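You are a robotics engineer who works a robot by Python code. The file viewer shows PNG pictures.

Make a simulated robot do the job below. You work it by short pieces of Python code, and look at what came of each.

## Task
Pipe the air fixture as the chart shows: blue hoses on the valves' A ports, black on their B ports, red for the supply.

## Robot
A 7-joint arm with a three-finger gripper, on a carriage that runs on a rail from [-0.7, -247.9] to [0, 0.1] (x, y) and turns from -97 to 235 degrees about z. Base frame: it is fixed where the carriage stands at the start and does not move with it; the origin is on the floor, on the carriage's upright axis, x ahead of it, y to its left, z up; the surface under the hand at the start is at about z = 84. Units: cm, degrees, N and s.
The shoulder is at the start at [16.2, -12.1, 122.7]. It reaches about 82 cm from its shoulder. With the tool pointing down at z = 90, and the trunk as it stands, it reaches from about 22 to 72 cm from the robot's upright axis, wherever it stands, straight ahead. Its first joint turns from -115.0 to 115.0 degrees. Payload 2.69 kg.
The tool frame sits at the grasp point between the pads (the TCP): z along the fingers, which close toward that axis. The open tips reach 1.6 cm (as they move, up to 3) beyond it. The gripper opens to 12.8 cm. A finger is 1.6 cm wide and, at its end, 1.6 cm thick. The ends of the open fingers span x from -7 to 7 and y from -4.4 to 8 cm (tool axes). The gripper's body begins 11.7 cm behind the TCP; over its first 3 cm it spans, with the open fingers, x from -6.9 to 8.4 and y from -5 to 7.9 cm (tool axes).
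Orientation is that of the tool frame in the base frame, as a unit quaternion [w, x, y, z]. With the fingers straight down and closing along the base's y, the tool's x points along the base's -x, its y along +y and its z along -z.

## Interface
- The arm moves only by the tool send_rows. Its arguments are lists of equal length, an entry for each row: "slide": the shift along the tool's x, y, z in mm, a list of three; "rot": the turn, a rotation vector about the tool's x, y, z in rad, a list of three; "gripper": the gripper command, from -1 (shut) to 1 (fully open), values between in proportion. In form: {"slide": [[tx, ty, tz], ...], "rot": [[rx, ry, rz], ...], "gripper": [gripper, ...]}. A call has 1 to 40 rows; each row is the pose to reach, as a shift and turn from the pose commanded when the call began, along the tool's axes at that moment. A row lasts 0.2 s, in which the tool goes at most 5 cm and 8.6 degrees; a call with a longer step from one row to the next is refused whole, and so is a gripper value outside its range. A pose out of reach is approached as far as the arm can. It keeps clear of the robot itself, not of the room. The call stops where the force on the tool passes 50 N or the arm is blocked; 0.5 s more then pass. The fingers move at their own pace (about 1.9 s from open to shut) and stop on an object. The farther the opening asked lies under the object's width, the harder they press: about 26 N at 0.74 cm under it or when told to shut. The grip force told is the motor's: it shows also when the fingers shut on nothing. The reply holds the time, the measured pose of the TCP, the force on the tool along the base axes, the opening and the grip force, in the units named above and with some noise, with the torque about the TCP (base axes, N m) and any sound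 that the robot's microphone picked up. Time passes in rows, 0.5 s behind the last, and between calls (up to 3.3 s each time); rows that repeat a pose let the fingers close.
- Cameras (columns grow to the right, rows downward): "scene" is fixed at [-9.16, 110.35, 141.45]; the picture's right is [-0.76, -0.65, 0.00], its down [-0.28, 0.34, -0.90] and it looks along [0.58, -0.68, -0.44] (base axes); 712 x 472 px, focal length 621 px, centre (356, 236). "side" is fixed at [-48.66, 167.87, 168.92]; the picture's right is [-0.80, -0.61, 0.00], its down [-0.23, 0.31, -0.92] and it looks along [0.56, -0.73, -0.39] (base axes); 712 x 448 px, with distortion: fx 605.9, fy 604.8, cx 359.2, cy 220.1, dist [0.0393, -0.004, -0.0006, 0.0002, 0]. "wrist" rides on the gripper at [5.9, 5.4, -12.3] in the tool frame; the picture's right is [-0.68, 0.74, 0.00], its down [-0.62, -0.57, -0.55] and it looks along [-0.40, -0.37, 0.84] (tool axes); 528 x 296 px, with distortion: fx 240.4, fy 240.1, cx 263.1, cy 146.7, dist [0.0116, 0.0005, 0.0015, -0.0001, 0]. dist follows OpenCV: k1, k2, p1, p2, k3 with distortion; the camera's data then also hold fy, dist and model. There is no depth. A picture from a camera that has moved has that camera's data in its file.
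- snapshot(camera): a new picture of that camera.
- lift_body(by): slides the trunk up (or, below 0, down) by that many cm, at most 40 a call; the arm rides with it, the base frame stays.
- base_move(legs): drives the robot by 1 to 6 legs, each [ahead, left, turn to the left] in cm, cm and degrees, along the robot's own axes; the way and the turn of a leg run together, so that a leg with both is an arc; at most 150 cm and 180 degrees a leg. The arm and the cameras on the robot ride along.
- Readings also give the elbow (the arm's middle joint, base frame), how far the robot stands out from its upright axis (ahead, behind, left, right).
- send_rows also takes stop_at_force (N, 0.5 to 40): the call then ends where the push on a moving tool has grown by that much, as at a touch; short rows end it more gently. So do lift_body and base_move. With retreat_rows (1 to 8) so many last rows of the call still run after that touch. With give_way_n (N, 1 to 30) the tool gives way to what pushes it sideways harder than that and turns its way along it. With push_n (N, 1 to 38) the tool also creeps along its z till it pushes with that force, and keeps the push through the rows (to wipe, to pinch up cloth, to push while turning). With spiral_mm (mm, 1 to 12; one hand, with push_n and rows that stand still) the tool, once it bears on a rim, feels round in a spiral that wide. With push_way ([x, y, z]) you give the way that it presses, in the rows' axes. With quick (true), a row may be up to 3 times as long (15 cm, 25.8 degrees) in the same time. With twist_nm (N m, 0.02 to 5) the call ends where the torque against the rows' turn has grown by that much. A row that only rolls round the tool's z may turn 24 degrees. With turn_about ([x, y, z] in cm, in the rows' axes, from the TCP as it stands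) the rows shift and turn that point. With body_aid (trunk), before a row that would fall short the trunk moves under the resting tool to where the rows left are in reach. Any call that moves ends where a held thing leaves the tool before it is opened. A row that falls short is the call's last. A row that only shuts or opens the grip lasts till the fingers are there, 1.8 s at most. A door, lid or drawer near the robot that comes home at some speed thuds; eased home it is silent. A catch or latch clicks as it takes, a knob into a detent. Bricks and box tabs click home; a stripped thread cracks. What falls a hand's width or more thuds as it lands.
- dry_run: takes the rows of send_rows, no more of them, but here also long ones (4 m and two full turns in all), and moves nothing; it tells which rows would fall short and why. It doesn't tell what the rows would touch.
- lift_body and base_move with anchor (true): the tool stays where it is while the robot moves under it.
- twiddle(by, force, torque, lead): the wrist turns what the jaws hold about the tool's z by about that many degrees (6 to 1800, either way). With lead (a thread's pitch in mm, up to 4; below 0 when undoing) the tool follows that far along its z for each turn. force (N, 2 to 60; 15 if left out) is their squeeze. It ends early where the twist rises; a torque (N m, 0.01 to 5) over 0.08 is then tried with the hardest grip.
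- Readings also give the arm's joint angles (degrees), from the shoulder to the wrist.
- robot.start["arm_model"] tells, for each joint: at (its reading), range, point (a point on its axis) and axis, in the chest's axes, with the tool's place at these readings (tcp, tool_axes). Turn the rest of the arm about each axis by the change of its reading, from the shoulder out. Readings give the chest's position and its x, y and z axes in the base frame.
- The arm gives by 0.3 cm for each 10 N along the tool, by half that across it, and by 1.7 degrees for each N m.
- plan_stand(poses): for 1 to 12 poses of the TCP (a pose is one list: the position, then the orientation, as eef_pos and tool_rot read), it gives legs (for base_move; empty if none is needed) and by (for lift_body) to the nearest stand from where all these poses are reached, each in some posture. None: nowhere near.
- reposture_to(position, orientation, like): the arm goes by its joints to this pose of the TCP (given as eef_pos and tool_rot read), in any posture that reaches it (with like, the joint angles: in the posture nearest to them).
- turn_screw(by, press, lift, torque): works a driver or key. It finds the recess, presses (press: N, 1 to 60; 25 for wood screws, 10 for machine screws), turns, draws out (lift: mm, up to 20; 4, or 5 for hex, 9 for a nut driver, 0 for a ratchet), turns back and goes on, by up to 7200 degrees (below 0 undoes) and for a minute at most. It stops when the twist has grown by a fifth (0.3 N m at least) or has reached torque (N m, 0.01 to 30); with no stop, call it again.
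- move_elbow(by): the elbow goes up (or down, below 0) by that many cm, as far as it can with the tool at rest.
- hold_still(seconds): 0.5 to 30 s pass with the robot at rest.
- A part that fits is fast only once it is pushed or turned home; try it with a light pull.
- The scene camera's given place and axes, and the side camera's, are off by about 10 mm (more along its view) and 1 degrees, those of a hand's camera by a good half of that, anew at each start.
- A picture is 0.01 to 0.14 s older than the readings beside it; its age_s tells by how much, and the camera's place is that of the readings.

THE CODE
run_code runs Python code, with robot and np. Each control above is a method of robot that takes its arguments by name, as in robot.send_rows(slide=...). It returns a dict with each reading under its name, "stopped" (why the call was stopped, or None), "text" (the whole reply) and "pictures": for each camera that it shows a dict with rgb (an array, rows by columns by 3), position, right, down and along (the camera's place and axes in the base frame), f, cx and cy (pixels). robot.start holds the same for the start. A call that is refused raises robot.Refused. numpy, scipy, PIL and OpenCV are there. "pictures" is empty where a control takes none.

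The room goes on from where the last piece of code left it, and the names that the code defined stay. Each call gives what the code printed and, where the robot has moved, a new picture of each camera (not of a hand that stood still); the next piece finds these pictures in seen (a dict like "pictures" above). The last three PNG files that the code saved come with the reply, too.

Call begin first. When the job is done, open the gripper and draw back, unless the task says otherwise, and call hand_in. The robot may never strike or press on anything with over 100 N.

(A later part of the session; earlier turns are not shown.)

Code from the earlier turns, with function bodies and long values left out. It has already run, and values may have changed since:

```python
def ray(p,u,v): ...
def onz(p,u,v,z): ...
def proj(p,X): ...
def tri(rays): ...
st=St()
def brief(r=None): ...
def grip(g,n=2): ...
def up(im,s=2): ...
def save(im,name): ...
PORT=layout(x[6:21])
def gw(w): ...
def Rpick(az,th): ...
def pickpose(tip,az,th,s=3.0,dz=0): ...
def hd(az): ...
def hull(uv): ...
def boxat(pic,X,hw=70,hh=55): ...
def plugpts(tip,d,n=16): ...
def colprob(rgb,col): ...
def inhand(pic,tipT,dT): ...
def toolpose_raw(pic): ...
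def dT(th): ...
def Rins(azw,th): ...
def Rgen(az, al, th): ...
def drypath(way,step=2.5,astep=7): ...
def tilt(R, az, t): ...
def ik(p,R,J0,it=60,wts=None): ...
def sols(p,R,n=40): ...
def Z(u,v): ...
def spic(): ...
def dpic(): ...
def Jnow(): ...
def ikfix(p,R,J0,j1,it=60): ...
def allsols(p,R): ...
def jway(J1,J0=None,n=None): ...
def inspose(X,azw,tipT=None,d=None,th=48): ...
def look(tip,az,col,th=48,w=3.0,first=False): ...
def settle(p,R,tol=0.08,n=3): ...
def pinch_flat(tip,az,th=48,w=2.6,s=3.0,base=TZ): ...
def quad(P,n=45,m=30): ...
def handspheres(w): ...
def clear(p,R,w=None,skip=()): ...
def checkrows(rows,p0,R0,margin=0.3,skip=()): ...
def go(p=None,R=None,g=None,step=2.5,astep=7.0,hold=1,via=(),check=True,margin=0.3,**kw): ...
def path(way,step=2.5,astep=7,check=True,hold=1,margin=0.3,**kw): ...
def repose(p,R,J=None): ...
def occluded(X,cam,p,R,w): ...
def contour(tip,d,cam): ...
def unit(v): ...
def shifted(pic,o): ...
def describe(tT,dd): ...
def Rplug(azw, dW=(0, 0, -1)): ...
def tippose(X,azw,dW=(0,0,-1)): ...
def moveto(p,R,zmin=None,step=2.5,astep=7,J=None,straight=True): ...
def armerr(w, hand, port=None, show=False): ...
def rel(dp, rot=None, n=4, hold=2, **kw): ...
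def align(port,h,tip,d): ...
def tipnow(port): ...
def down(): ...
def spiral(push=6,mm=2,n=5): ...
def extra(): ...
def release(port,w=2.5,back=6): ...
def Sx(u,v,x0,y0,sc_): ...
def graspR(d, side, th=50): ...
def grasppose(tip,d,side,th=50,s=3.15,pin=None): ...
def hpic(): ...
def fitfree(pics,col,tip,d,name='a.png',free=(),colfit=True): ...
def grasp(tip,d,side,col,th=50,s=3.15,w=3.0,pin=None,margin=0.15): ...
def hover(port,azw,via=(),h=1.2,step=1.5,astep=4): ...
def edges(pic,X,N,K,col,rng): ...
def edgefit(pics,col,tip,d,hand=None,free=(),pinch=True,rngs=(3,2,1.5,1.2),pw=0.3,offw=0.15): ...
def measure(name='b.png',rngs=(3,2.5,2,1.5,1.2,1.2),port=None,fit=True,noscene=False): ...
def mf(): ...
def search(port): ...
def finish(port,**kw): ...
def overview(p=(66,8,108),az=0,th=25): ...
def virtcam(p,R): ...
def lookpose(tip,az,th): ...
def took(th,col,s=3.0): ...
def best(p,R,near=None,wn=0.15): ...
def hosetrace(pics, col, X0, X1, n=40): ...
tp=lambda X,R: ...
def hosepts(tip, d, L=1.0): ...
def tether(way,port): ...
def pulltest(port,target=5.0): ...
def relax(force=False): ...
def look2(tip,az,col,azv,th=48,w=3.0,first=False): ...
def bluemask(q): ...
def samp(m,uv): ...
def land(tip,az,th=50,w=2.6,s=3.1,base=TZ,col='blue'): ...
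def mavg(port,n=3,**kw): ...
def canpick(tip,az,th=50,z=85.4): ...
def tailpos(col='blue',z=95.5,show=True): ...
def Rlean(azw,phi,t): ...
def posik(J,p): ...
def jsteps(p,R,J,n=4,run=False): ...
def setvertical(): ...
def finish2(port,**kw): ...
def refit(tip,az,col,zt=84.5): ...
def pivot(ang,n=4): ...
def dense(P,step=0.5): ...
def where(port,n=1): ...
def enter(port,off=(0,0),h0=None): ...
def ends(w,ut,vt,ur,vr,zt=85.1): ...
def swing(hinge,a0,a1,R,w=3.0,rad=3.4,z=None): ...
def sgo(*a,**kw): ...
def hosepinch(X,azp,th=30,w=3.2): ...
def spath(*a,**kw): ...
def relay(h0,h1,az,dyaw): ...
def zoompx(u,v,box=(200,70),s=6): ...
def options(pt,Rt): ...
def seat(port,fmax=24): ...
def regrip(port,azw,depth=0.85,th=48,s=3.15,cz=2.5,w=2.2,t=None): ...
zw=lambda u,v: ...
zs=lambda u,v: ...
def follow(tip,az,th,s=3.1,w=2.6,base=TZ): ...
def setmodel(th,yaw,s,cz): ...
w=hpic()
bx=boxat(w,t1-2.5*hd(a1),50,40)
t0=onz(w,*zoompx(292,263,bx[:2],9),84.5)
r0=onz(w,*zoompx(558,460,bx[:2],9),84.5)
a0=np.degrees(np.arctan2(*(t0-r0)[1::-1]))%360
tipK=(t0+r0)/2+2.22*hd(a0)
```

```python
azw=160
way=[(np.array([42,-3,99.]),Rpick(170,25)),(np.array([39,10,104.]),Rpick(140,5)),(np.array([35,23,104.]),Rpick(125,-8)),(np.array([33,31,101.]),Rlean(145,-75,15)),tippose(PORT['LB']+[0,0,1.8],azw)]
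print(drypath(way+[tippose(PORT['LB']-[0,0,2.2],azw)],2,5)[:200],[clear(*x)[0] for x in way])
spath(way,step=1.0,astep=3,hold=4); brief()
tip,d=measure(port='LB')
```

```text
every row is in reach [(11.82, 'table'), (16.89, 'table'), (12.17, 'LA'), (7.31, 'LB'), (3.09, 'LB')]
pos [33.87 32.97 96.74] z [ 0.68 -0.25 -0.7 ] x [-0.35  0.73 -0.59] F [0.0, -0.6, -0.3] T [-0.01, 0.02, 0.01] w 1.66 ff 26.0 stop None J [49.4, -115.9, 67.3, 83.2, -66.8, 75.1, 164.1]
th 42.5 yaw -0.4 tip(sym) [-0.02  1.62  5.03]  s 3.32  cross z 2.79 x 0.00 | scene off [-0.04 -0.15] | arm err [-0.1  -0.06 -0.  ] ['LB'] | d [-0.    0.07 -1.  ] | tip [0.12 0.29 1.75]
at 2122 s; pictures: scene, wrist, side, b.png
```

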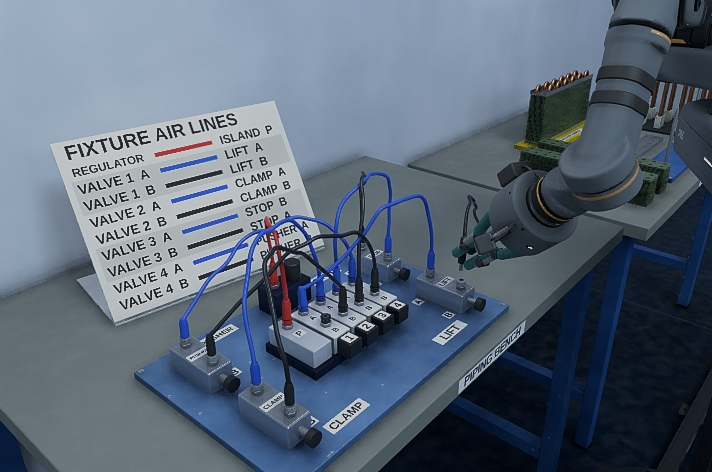

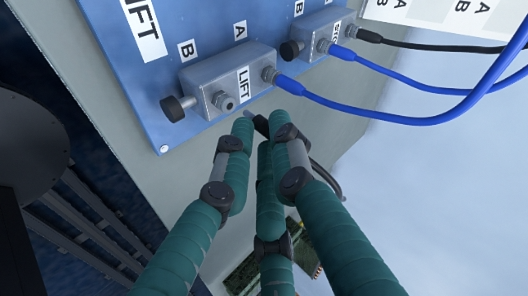

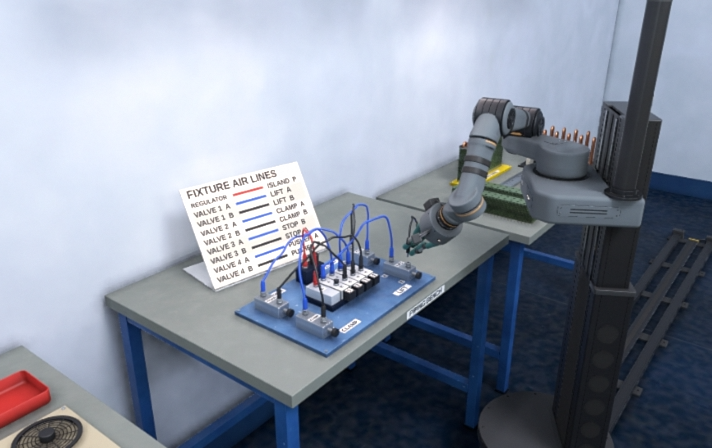

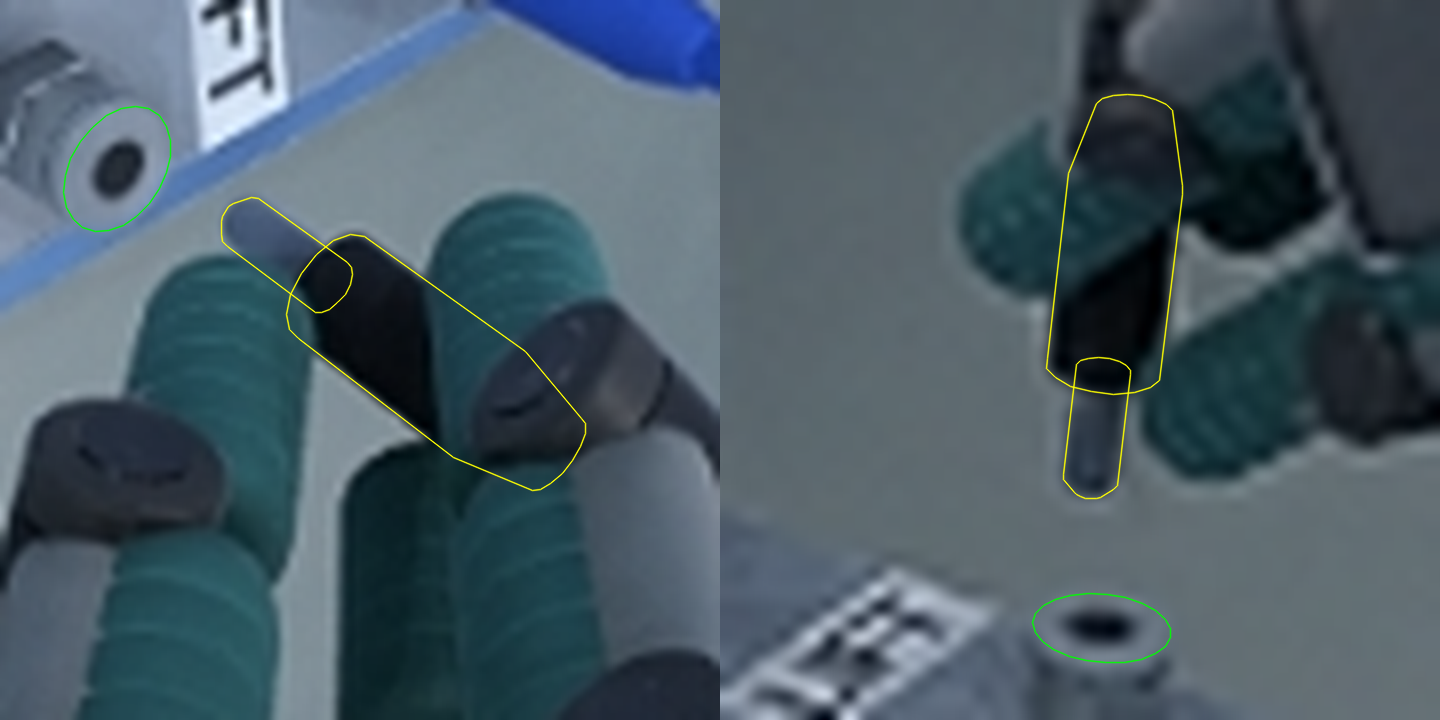

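```python
align('LB',0.9,tip,d); tip,d=mavg('LB',n=2)
align('LB',0.8,tip,d)
finish('LB',w=2.4,back=5)
```

```text
th 42.8 yaw -0.4 tip(sym) [-0.02  1.62  5.03]  s 3.32  cross z 2.77 x 0.00 | scene off [ 0.08 -0.33] | arm err [ 0.05 -0.01  0.05] ['LB'] | d [ 0.01 -0.01 -1.  ] | tip [ 0.11 -0.14  0.75]
th 42.9 yaw -0.3 tip(sym) [-0.02  1.62  5.04]  s 3.33  cross z 2.78 x 0.00 | scene off [ 0.07 -0.34] | arm err [ 0.05 -0.01  0.05] ['LB'] | d [ 0.01 -0.01 -1.  ] | tip [ 0.12 -0.16  0.75]
avg th 42.8 yaw -0.4 tip(sym) [-0.02  1.62  5.03]  s 3.32  cross z 2.77 x 0.00 [ 0.12 -0.15  0.75] [ 0.01 -0.01 -1.  ]
aligned [0.01 0.   0.48] ['LB']
  [-0.07  0.13  0.39] [-0.15  0.05 -0.34] ['LB']
  [ 0.1  -0.09  0.14] [-0.25 -0.11 -0.41] ['LB']
  [ 0.01  0.06 -0.07] [-0.34  0.28 -0.19] []
  [ 0.05  0.06 -0.24] [-0.08 -0.11 -0.44] []
  [ 0.07  0.01 -0.38] [ 0.33 -0.25  0.75] []
  [ 0.1   0.12 -0.47] [ 1.28 -0.12  3.52] []
in at (0, 0)
  [ 0.03 -0.02 -0.67] [ 0.52 -0.1   4.45] 1.66 []
  [ 0.09 -0.04 -0.94] [0.86 0.3  4.89] 1.66 []
  [ 0.03 -0.02 -0.98] [1.51 0.42 8.31] 1.66 []
  [ 0.03  0.07 -0.89] [ 0.34 -1.18 11.94] 1.66 []
  [ 0.04  0.07 -1.09] [ 0.32 -1.84 14.89] 1.66 []
  [ 0.06  0.01 -1.46] [-0.11 -1.25 12.07] 1.6 ['heard: snap']
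th 42.8 yaw -0.4 tip(sym) [-0.02  1.62  5.03]  s 3.32  cross z 2.77 x 0.00 | scene off [0. 0.] | arm err [0. 0. 0.] [] | d [ 0.02 -0.01 -1.  ] | tip [-0.03 -0.03 -1.47]
unloaded [-0.09 -0.12 -1.52] [-0.35 -0.32 -3.93]
pull [-0.11 -0.11 -1.4 ] [-1.3  -0.59 -8.18] []
holds True
open 2.33 [-0.01, -0.07, -0.33] []
pos [30.24 34.56 96.69] z [ 0.68 -0.3  -0.67] x [-0.34  0.68 -0.65] F [0.2, 0.0, 0.0] T [0.0, 0.02, -0.02] w 2.33 ff 0.0 stop None J [39.3, -111.4, 69.8, 78.7, -63.4, 82.7, 159.0]
at 2148 s; pictures: scene, wrist, side, b.png
```

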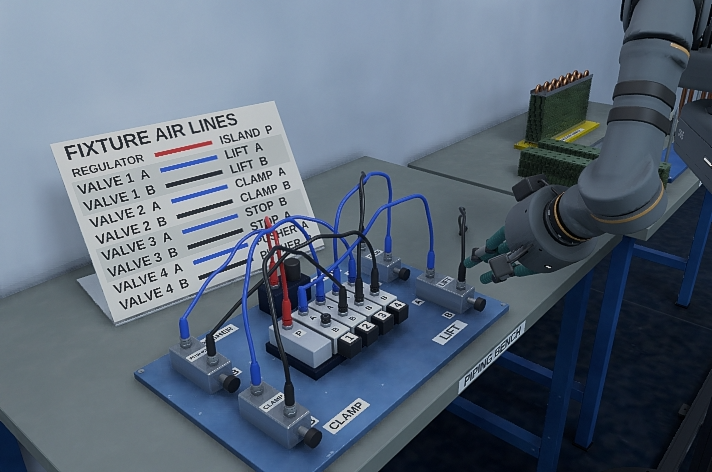

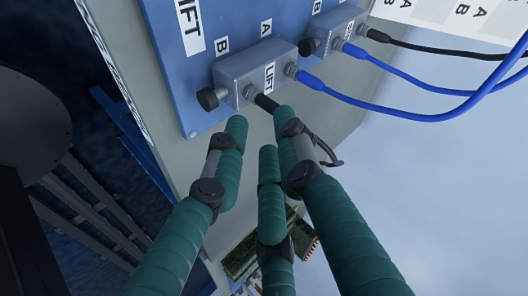

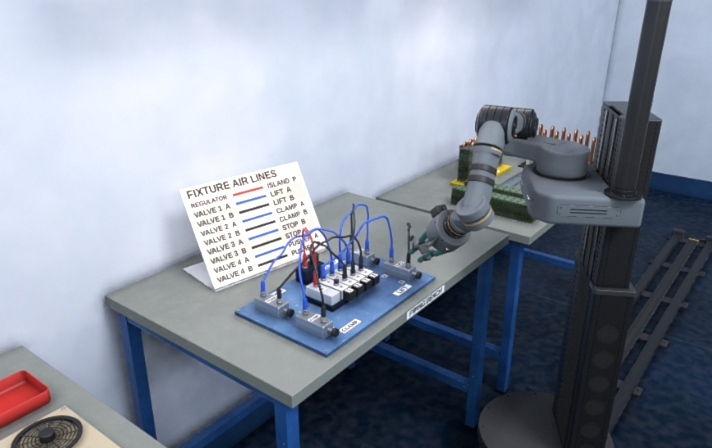

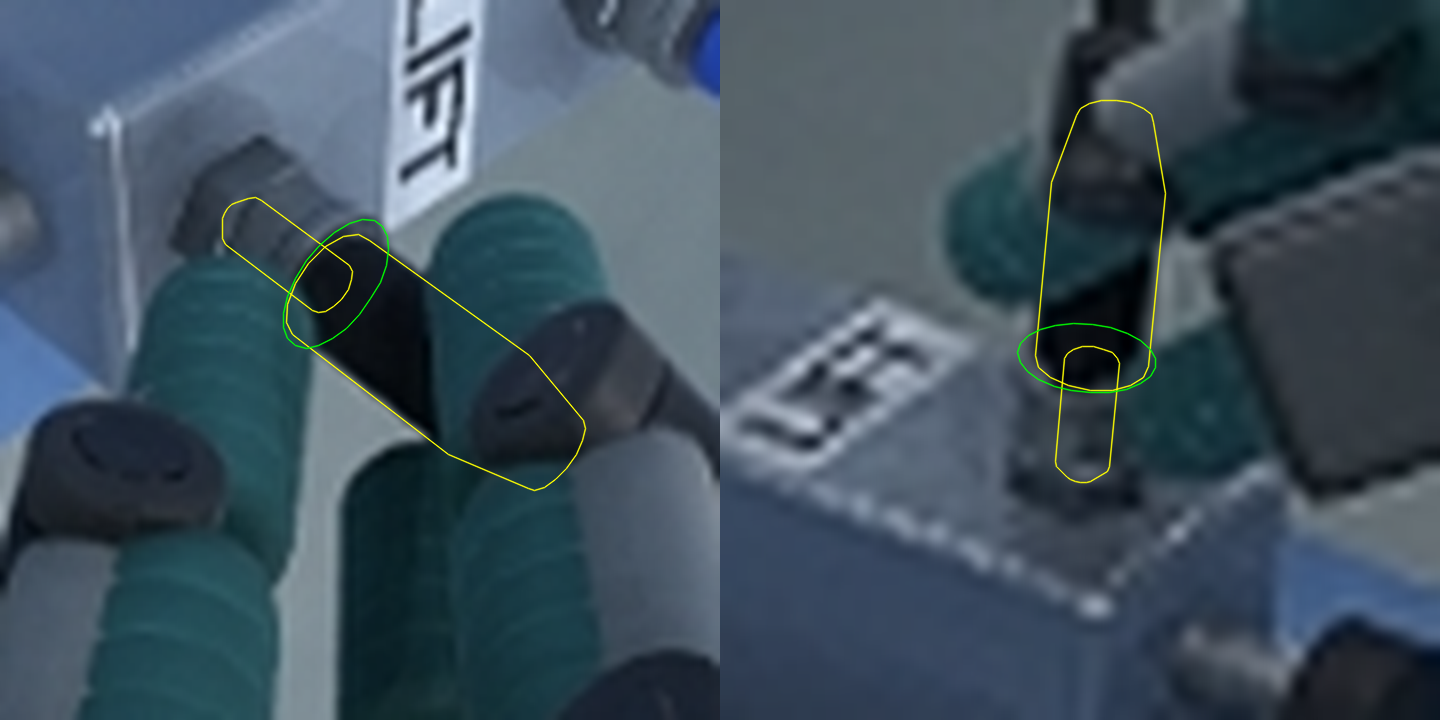

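```python
s=spic(); print(onz(s,463,231,84.35)); save(up(s['rgb'][195:255,435:495],12),'a.png')
sgo(st.p-3*st.R[:,2]+[0,0,1],step=1)
st.g=gw(2.6)
way=[(np.array([29,34,110.]),Rpick(170,-25)),(np.array([36,22,113.]),Rpick(215,0)),(np.array([46,11,110.]),Rpick(270,15)),(np.array([53,6,98.]),Rpick(305,34))]
print(drypath(way,2,5)[:400],[clear(*x)[0] for x in way])
spath(way,step=1.8,astep=4.5,hold=3); brief()
```

```text
[51.54  5.83 84.35]
every row is in reach [(14.78, 'LB'), (17.96, 'LB'), (22.76, 'table'), (10.76, 'table')]
pos [53.18  6.11 98.27] z [ 0.32 -0.46 -0.83] x [ 0.01 -0.87  0.49] F [-0.1, -0.4, -0.8] T [0.04, 0.0, -0.01] w 2.64 ff 0.1 stop None J [69.2, -82.7, 53.3, 104.5, -67.5, 49.7, -17.0]
at 2163 s; pictures: scene, wrist, side, a.png
```

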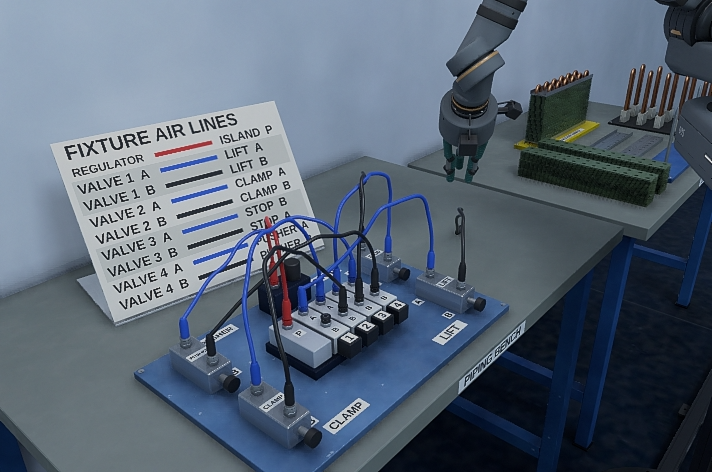

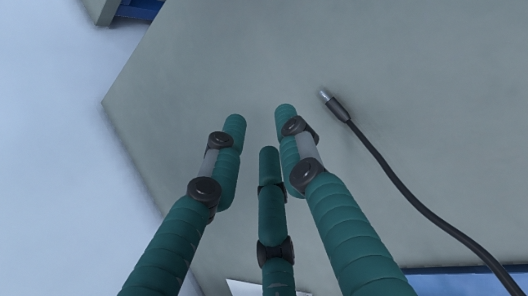

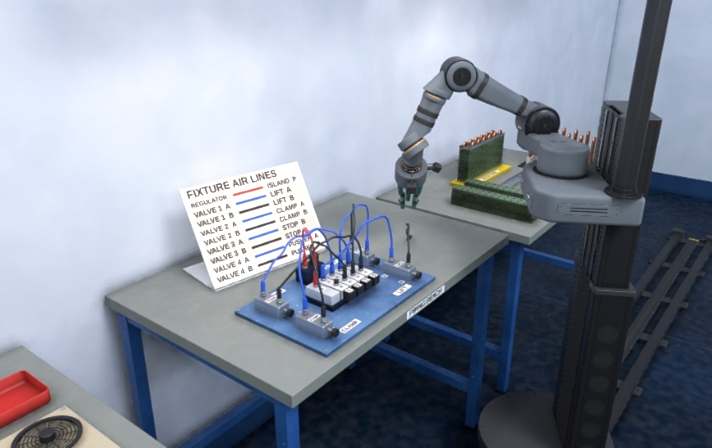

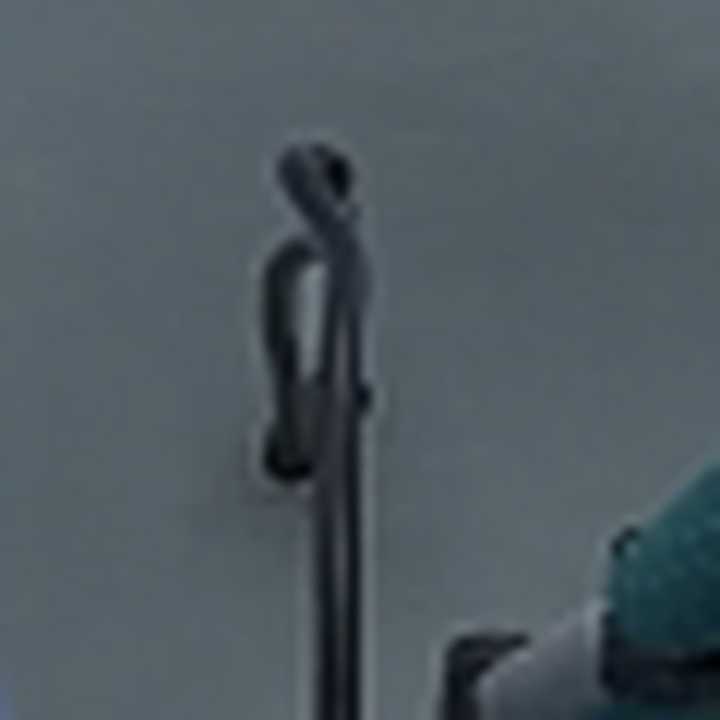

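```python
w=hpic(); s=spic()
save(np.hstack([up(w['rgb'][75:145,300:370],10),up(s['rgb'][200:250,440:490],14)]),'a.png')
```

```text
at 2163 s; pictures: a.png
```

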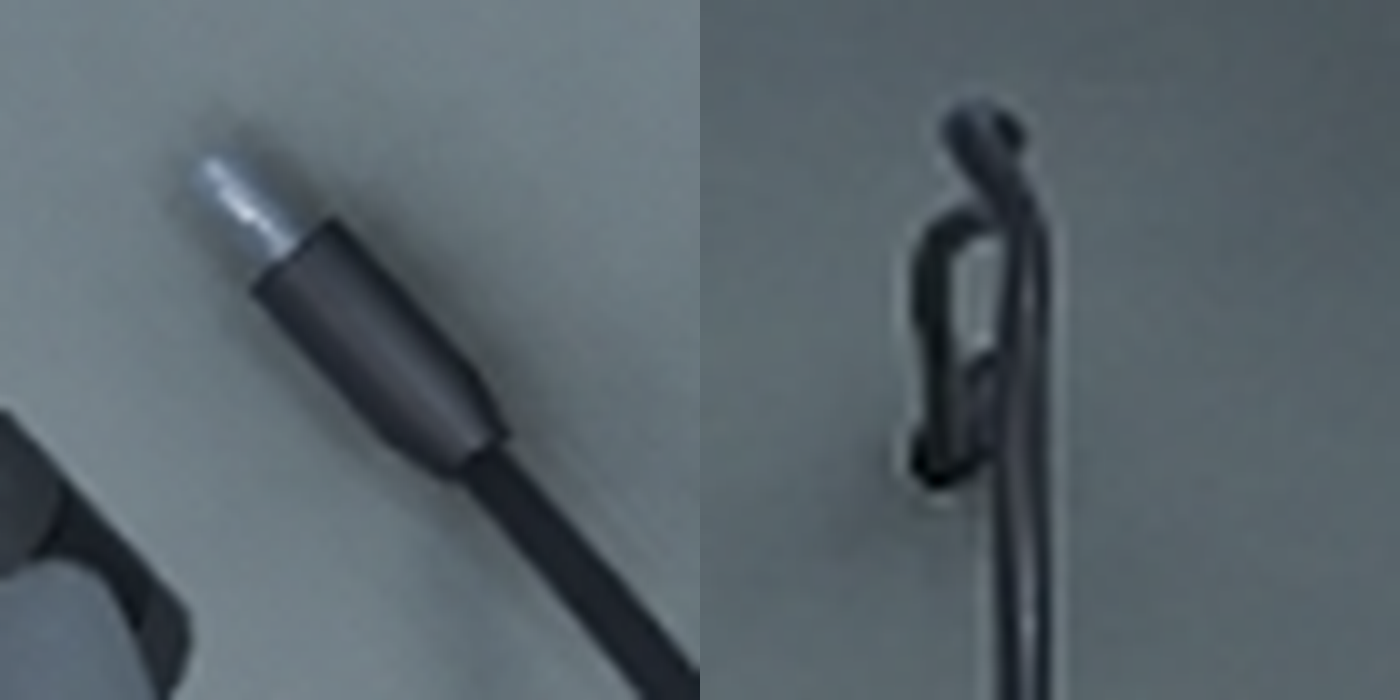

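```python
zw=lambda u,v:zoompx(u,v,(300,75),10); zs=lambda u,v:zoompx(u-700,v,(440,200),14)
t0,r0=onz(w,*zw(205,165),84.5),onz(w,*zw(480,458),84.5); a0=np.degrees(np.arctan2(*(t0-r0)[1::-1])); print(t0,r0,np.linalg.norm(t0-r0),a0)
H=tri([ray(w,*zw(480,458)),ray(s,*zs(937,462))]); print(H)
# hose: intersect wrist rays with the vertical plane through the hinge and LB
n=hd(np.degrees(np.arctan2(*(PORT['LB']-r0)[1::-1]))+90)
for uv in [(367,144),(385,166),(405,192),(440,222),(480,252),(515,290)]:
    o,r=ray(w,*uv); X=o+r*((r0-o)@n)/(r@n); v=X-r0; print(uv,X,proj(s,X[None]),np.hypot(*v[:2]).round(1),np.degrees(np.arctan2(v[2],np.hypot(*v[:2]))).round())
```

```text
[53.14  3.66 84.5 ] [51.96  7.85 84.5 ] 4.357287732468528 -74.34226752331698
(array([51.91,  7.83, 84.64]), [0.01362503577717376, 0.013625035777172246])
(367, 144) [50.36 10.31 87.7 ] [[457.3  225.15]] 2.9 47.0
(385, 166) [49.22 12.06 90.  ] [[458.26 219.06]] 5.0 48.0
(405, 192) [48.21 13.6  92.25] [[459.22 212.39]] 6.9 48.0
(440, 222) [46.88 15.63 93.34] [[459.86 212.41]] 9.3 44.0
(480, 252) [45.61 17.58 93.87] [[460.31 214.94]] 11.6 39.0
(515, 290) [44.81 18.79 95.43] [[461.07 210.38]] 13.1 40.0
at 2163 s; pictures: none, as the robot has not moved
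```

```python
tipK=(t0+r0)/2+2.22*hd(a0); azh=a0+2; tipH=tipK-3.1*hd(a0)+3.1*hd(azh)
p,R=pickpose(tipH,azh,40,3.1)
sgo(np.r_[p[:2]+1.5*hd(azh)[:2],p[2]+5],R,g=gw(2.5),step=1,astep=3)
print(land(tipH,azh,40,2.5,3.1,col='black')); brief()
```

```text
STOPPED stopped in row 8: the force on the tool changed by as much as was asked; the commanded pose now lies on the row's line, as far along as the tool got
touch at [51.96  7.78 87.39] expected [51.94  7.78] 87.33
True
pos [51.96  7.79 87.38] z [ 0.19 -0.61 -0.77] x [-0.28 -0.78  0.55] F [1.1, -0.8, 7.0] T [-0.08, -0.01, 0.06] w 2.5 ff 0.2 stop None J [55.1, -71.0, 77.8, 84.0, -62.1, 59.3, -6.5]
at 2170 s; pictures: scene, wrist, side, a.png
```

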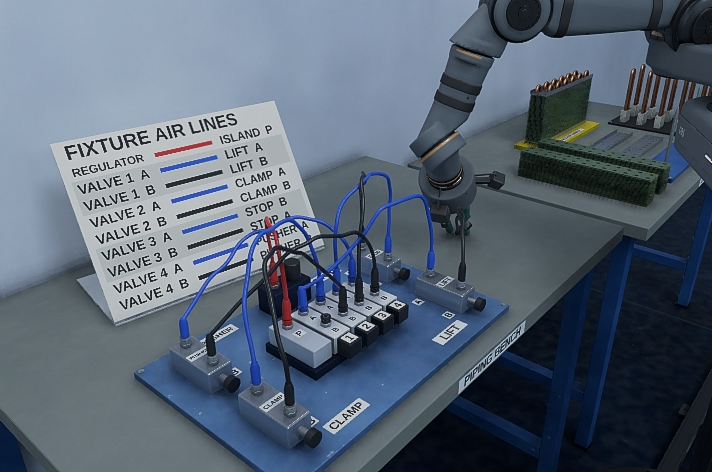

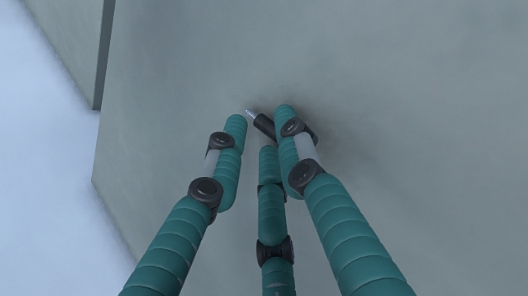

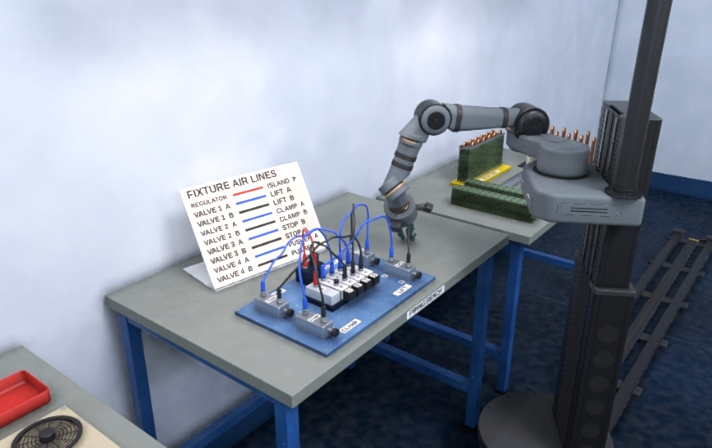

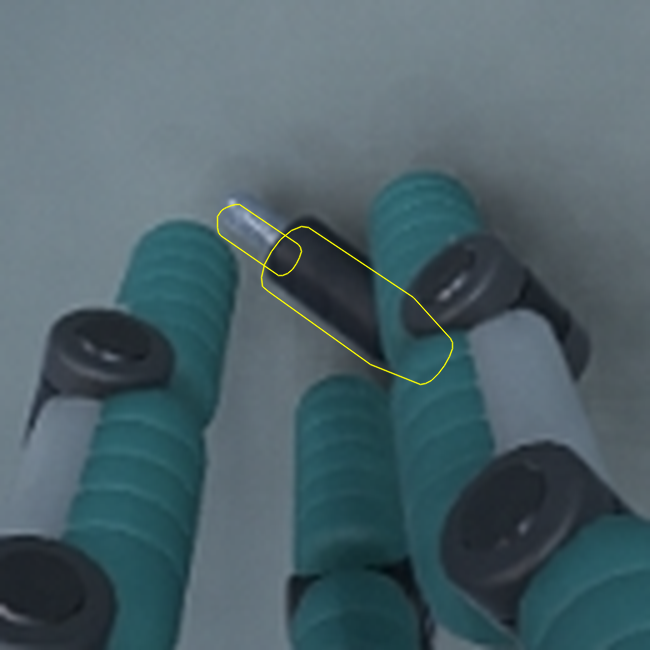

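```python
grip(-1,3); brief()
sgo(st.p+[-0.6,1.0,4],step=0.7,hold=2,check=False); brief()
tip,d=measure(noscene=True)
azw=183
way=[(np.array([48,11,101.]),Rpick(-78,25)),(np.array([40,15,110.]),Rpick(-115,5)),(np.array([31,26,113.]),Rpick(-150,-5)),(np.array([30,40,111.]),Rpick(-172,-25)),(np.array([31,51,104.]),Rpick(azw,-42)),tippose(PORT['B1']+[-8,0,3.5],azw)]
print(drypath(way+[tippose(PORT['B1']+[0,0,1],azw),tippose(PORT['B1']-[0,0,2.2],azw)],2,5)[:400],[clear(*x)[0] for x in way],[round(tether([x],'LB'),1) for x in way])
print(clear(*tippose(PORT['B1']-[0,0,1.5],azw))[:5])
```

```text
pos [51.89  7.86 87.27] z [ 0.19 -0.61 -0.77] x [-0.28 -0.78  0.56] F [0.5, -0.6, 0.8] T [-0.02, 0.03, 0.01] w 1.65 ff 25.4 stop None J [54.9, -70.8, 78.2, 83.9, -62.1, 59.3, -6.5]
pos [51.3   8.68 91.2 ] z [ 0.19 -0.61 -0.77] x [-0.28 -0.78  0.56] F [0.0, -0.4, -0.5] T [0.02, -0.01, 0.02] w 1.65 ff 25.9 stop None J [54.8, -72.2, 71.0, 88.9, -60.5, 61.5, -8.7]
th 39.0 yaw 3.0 tip(sym) [0.17 1.74 4.96]  s 3.31  cross z 2.88 x -0.01 | scene off [0. 0.] | arm err [0. 0. 0.] [] | d [ 0.35 -0.94  0.02] | tip [52.77  4.37 88.65]
every row is in reach [(13.82, 'table'), (20.19, 'LB'), (17.53, 'LB'), (16.62, 'LB'), (12.94, 'coils'), (7.18, 'coils')] [np.float64(24.1), np.float64(21.7), np.float64(18.7), np.float64(18.8), np.float64(21.8), np.float64(23.3)]
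[(0.46, 'B1'), (0.71, 'B2'), (0.86, 'island'), (1.81, 'coils'), (3.42, 'P')]
at 2173 s; pictures: scene, wrist, side, b.png
```

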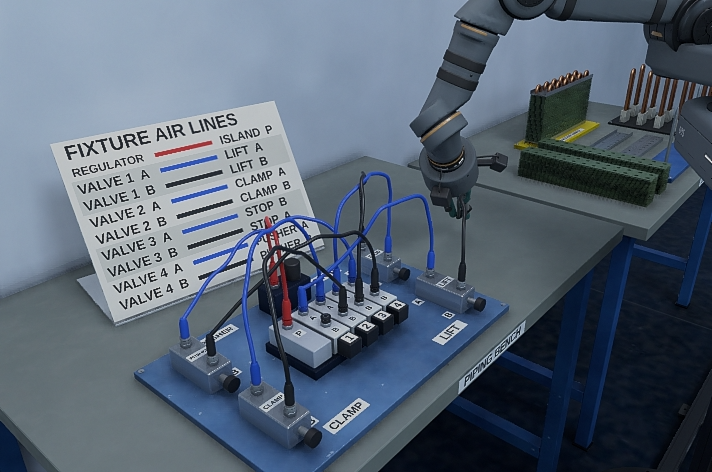

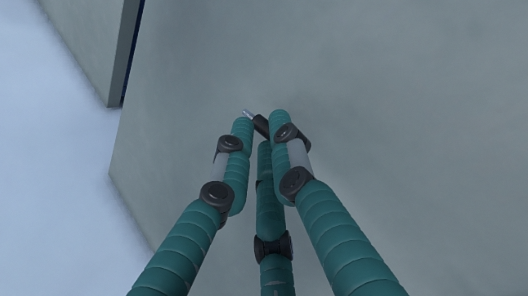

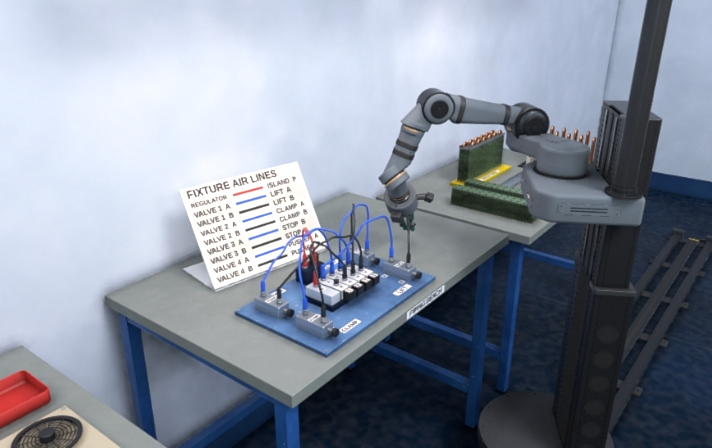

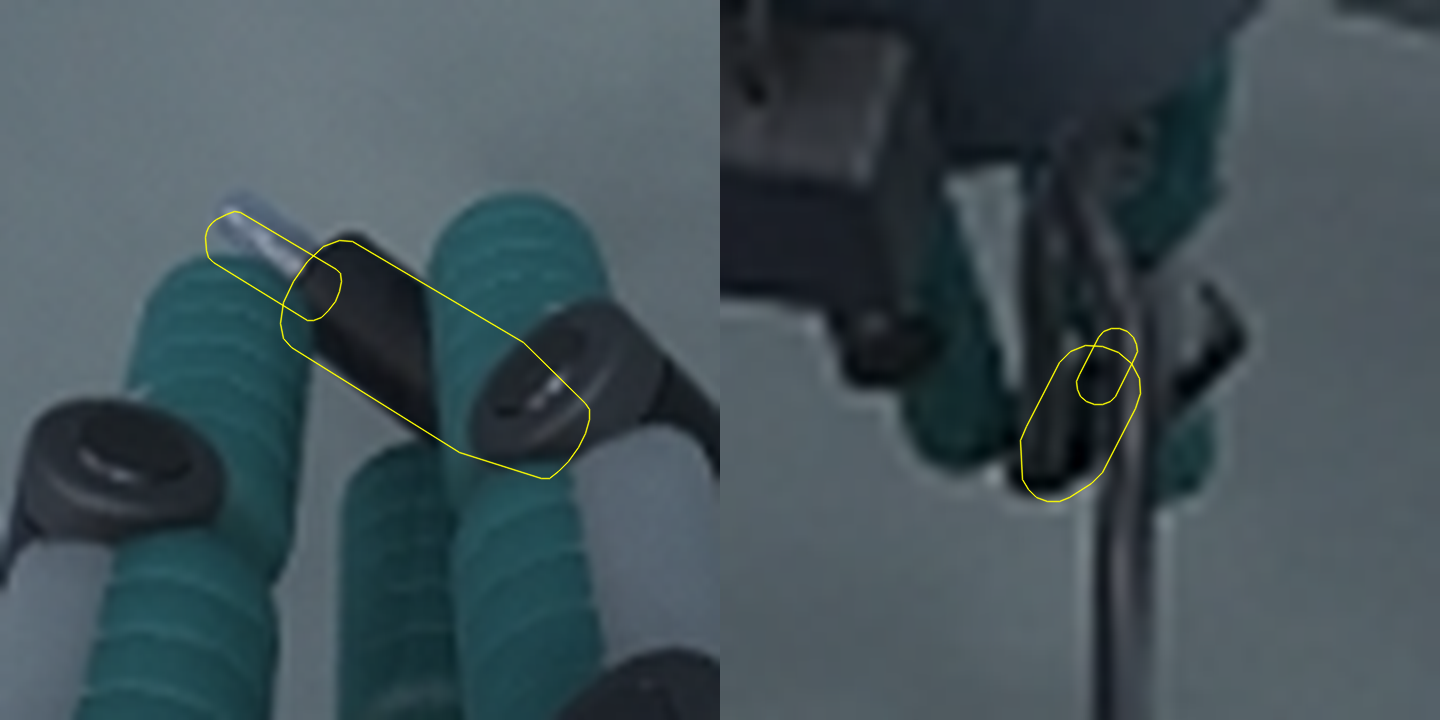

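```python
setmodel(40.5,-1.5,3.3,2.78)
way=[(np.array([48,11,101.]),Rpick(-78,25)),(np.array([40,14,111.]),Rpick(-115,5)),(np.array([30,25,116.]),Rpick(-150,-5)),(np.array([29,41,113.]),Rpick(-172,-25)),(np.array([30,51,104.]),Rpick(azw,-42)),tippose(PORT['B1']+[-8,0,3.5],azw)]
print(drypath(way,2,5)[:200])
spath(way,step=1.1,astep=3.5,hold=4); brief()
tip,d=measure(port='B1')
s=spic(); save(up(s['rgb'][190:400,230:500],4),'a.png')
```

```text
th 40.5 yaw -1.5 tip(sym) [-0.09  1.69  4.92]  s 3.30  cross z 2.78 x -0.00
every row is in reach
pos [33.92 54.33 99.52] z [ 0.76  0.05 -0.65] x [-0.6   0.44 -0.67] F [0.7, 0.9, 0.4] T [0.0, 0.01, -0.01] w 1.65 ff 25.5 stop None J [19.6, -88.6, 75.5, 58.3, -77.9, 79.2, 134.6]
th 39.2 yaw -1.9 tip(sym) [-0.1   1.76  4.83]  s 3.33  cross z 2.72 x 0.00 | scene off [-0.23  0.  ] | arm err [0. 0. 0.] [] | d [-0.02  0.01 -1.  ] | tip [-8.27  0.06  3.62]
at 2189 s; pictures: scene, wrist, side, b.png, a.png
```

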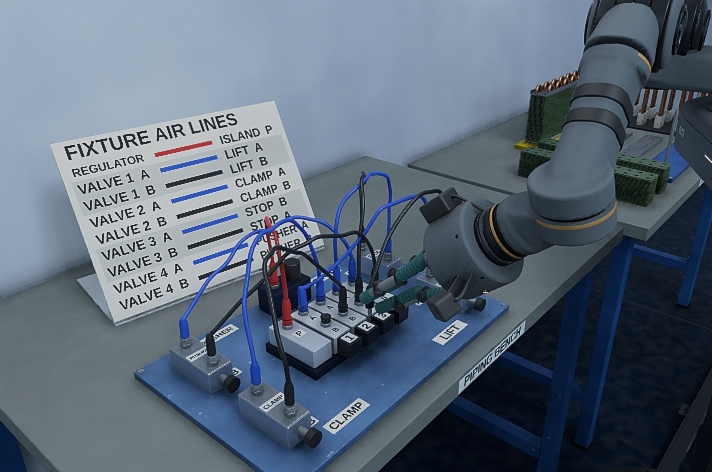

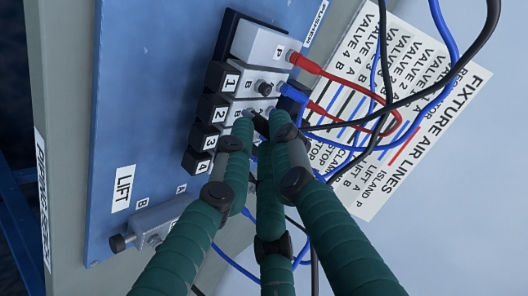

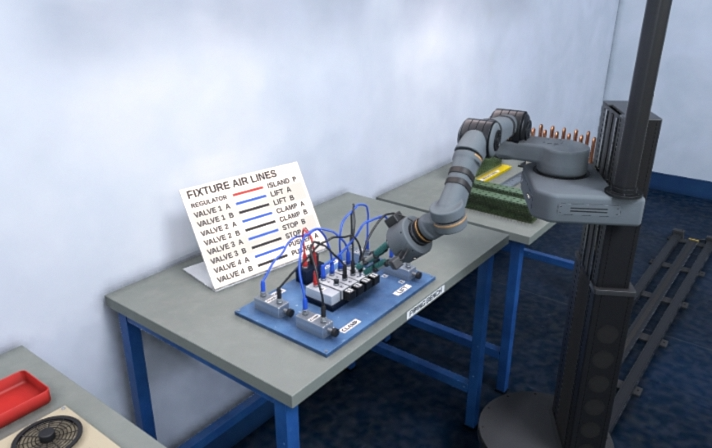

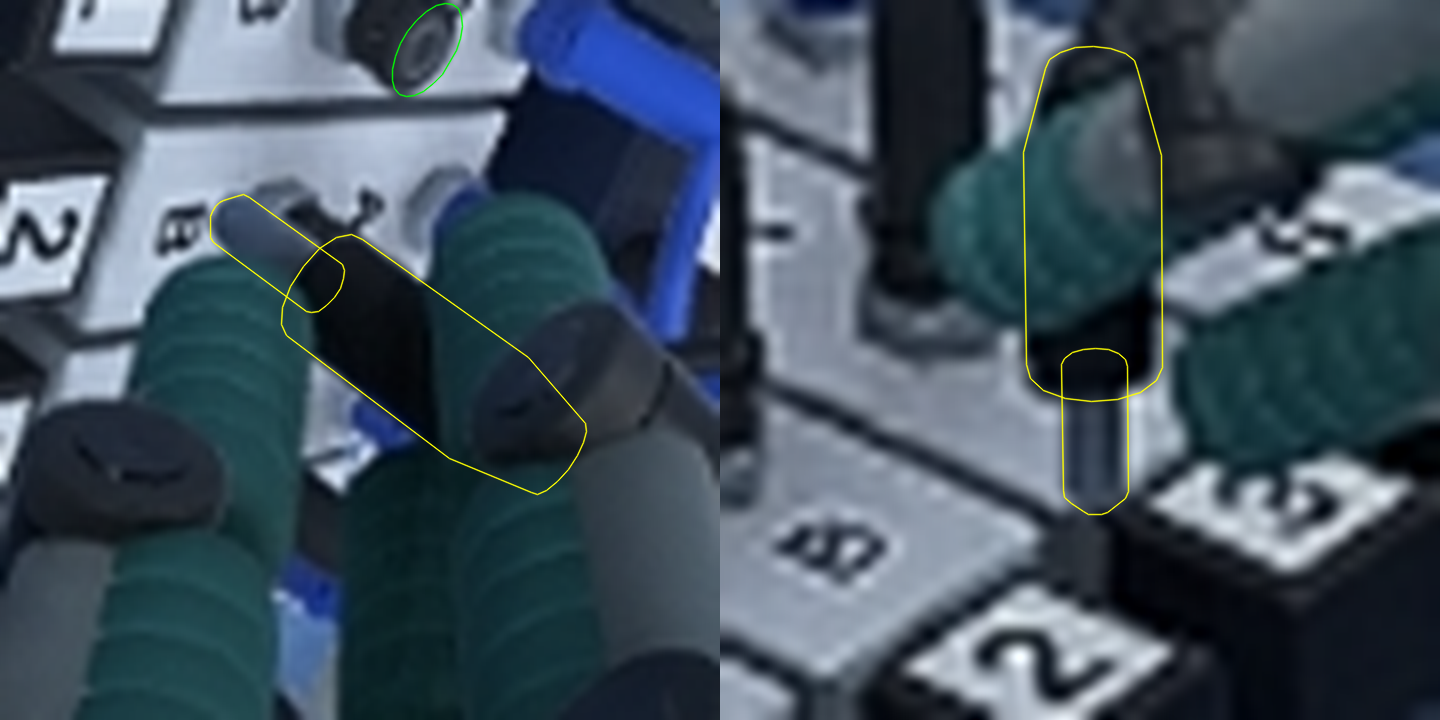

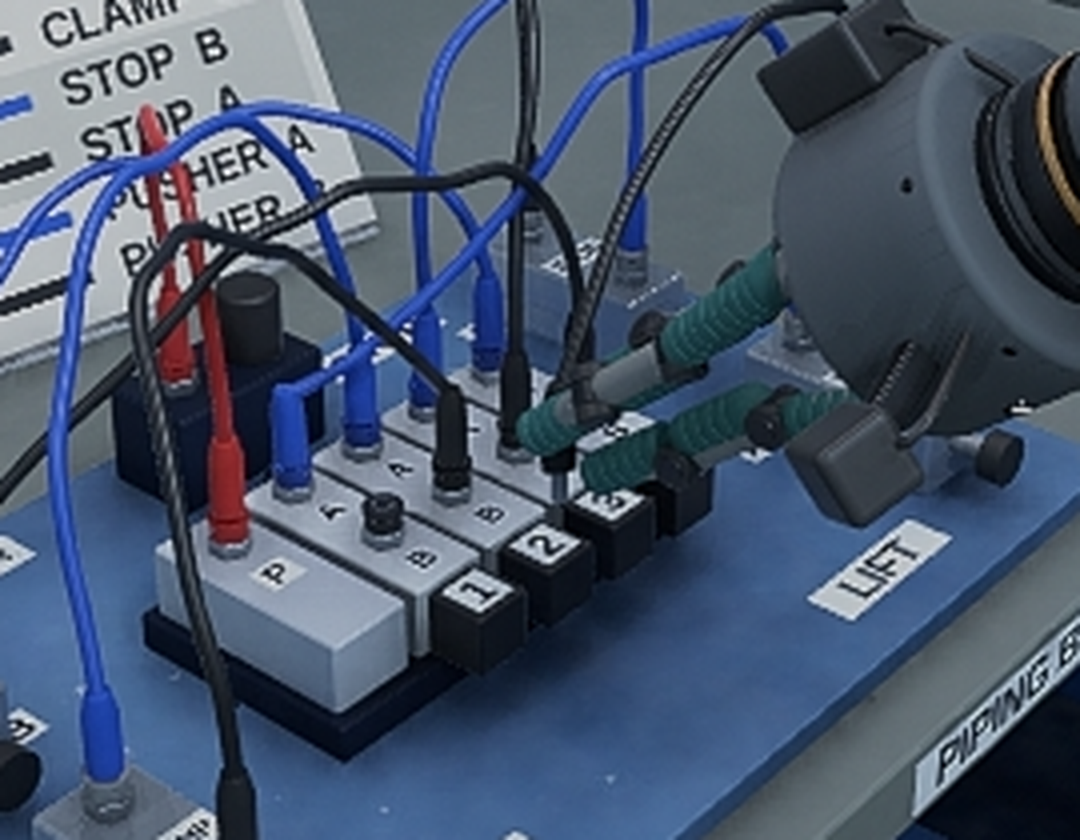

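```python
spath([tippose(PORT['B1']+[-4,0.3,1.7],azw),tippose(PORT['B1']+[-0.2,0,1.1],azw)],step=0.6,astep=3,hold=4,stop_at_force=5); brief()
tip,d=mavg('B1',n=2)
```

```text
pos [41.91 54.61 96.64] z [ 0.77  0.04 -0.64] x [-0.59  0.43 -0.68] F [0.6, -0.5, -0.5] T [-0.01, 0.01, -0.01] w 1.65 ff 25.9 stop None J [20.9, -80.7, 81.1, 53.8, -81.4, 72.7, 133.9]
th 38.9 yaw -2.0 tip(sym) [-0.1   1.78  4.84]  s 3.34  cross z 2.75 x 0.01 | scene off [-0.11 -0.02] | arm err [ 0.01 -0.08  0.07] ['B1'] | d [-0.01  0.   -1.  ] | tip [-0.14  0.16  0.91]
th 38.8 yaw -2.0 tip(sym) [-0.1   1.78  4.84]  s 3.34  cross z 2.75 x 0.02 | scene off [-0.12 -0.02] | arm err [ 0.01 -0.08  0.07] ['B1'] | d [-0.01  0.   -1.  ] | tip [-0.14  0.16  0.91]
avg th 38.9 yaw -2.0 tip(sym) [-0.1   1.78  4.84]  s 3.34  cross z 2.75 x 0.01 [-0.14  0.16  0.91] [-0.01  0.   -1.  ]
at 2193 s; pictures: scene, wrist, side, b.png
```

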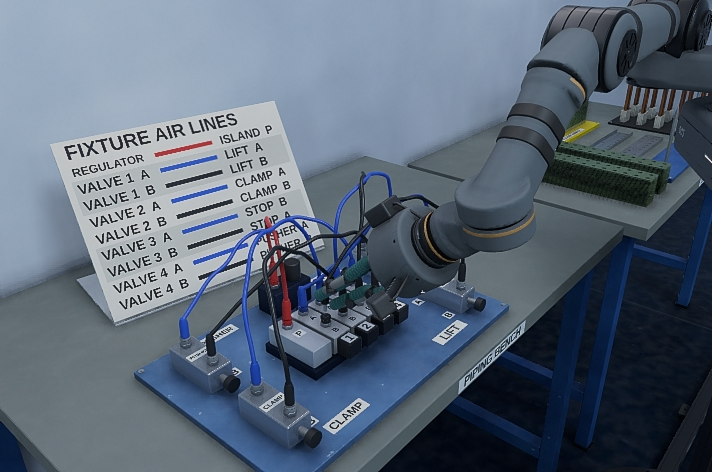

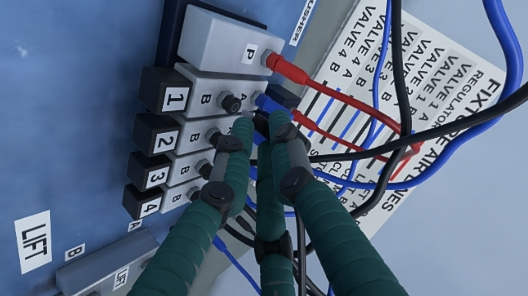

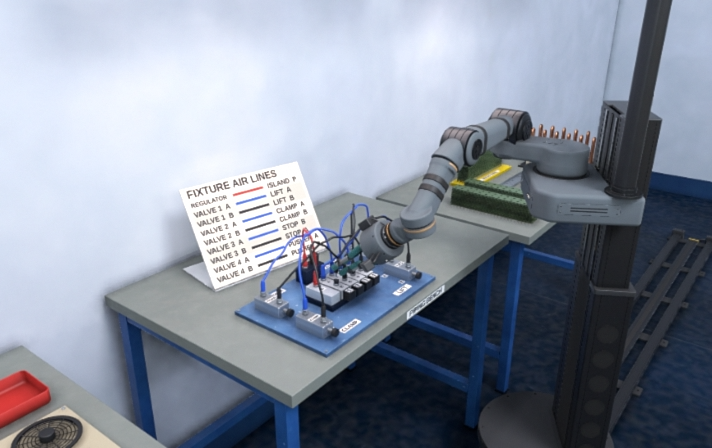

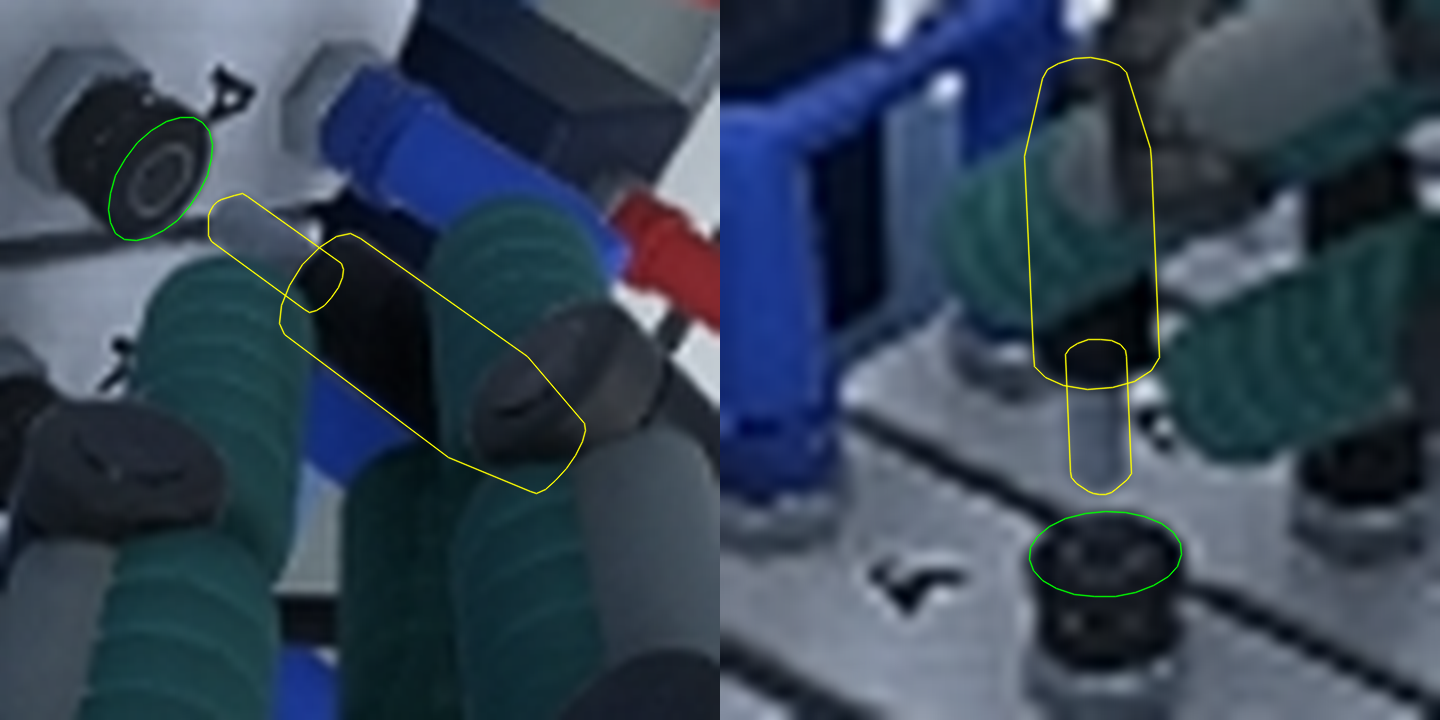

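```python
align('B1',0.7,tip,d)
finish('B1',w=2.3,back=5)
```

```text
aligned [0.06 0.05 0.53] []
  [-0.1   0.01  0.22] [0.3  0.36 0.  ] []
  [-0.13  0.07  0.02] [0.23 0.02 0.02] []
  [-0.18 -0.03 -0.08] [ 0.32  0.13 -0.16] []
  [-0.04  0.16 -0.16] [ 0.02 -0.07  3.94] []
aligned [0.01 0.04 0.56] []
  [-0.04  0.12  0.34] [ 0.08  0.37 -0.08] []
  [-0.04 -0.05  0.14] [-0.4   0.09 -0.14] []
  [0.03 0.08 0.01] [ 0.2   0.22 -0.21] []
  [ 0.   -0.01 -0.12] [ 0.1  -0.15 -0.2 ] []
  [ 0.03 -0.09 -0.39] [-0.1  -0.95  1.54] []
  [-0.02 -0.09 -0.37] [ 0.62 -0.62  1.92] []
  [ 0.03 -0.04 -0.42] [-0.62 -1.17  3.91] []
in at [0.09 0.  ]
  [ 0.12  0.05 -0.59] [ 0.56 -0.67  5.68] 1.65 []
  [ 0.19 -0.07 -0.92] [ 0.97 -0.17  5.79] 1.65 []
  [ 0.04  0.03 -0.93] [ 0.01 -1.51  7.7 ] 1.65 []
  [-0.03 -0.03 -1.05] [ 1.01 -1.   10.82] 1.65 []
  [-0.04  0.1  -1.15] [-0.18 -1.09 13.27] 1.65 []
  [ 0.14  0.08 -1.19] [ 0.55 -1.31 16.34] 1.65 []
  [-0.02  0.02 -1.71] [ 0.21 -0.31 12.46] 1.65 ['heard: snap']
th 38.9 yaw -2.0 tip(sym) [-0.1   1.78  4.84]  s 3.34  cross z 2.75 x 0.01 | scene off [0. 0.] | arm err [0. 0. 0.] [] | d [ 0.    0.01 -1.  ] | tip [-0.03  0.11 -1.78]
unloaded [ 0.03  0.07 -1.64] [0.13 0.32 2.44]
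pull [-0.07  0.   -1.66] [-1.46  1.01 -5.09] []
holds True
open 2.25 [-0.02, -0.39, -0.35] []
pos [38.31 54.27 97.34] z [ 0.77  0.04 -0.64] x [-0.58  0.43 -0.68] F [0.4, 0.7, 0.1] T [0.02, -0.01, -0.05] w 2.25 ff 0.1 stop None J [20.6, -84.8, 79.4, 55.7, -80.1, 75.9, 134.7]
at 2234 s; pictures: scene, wrist, side, b.png
```

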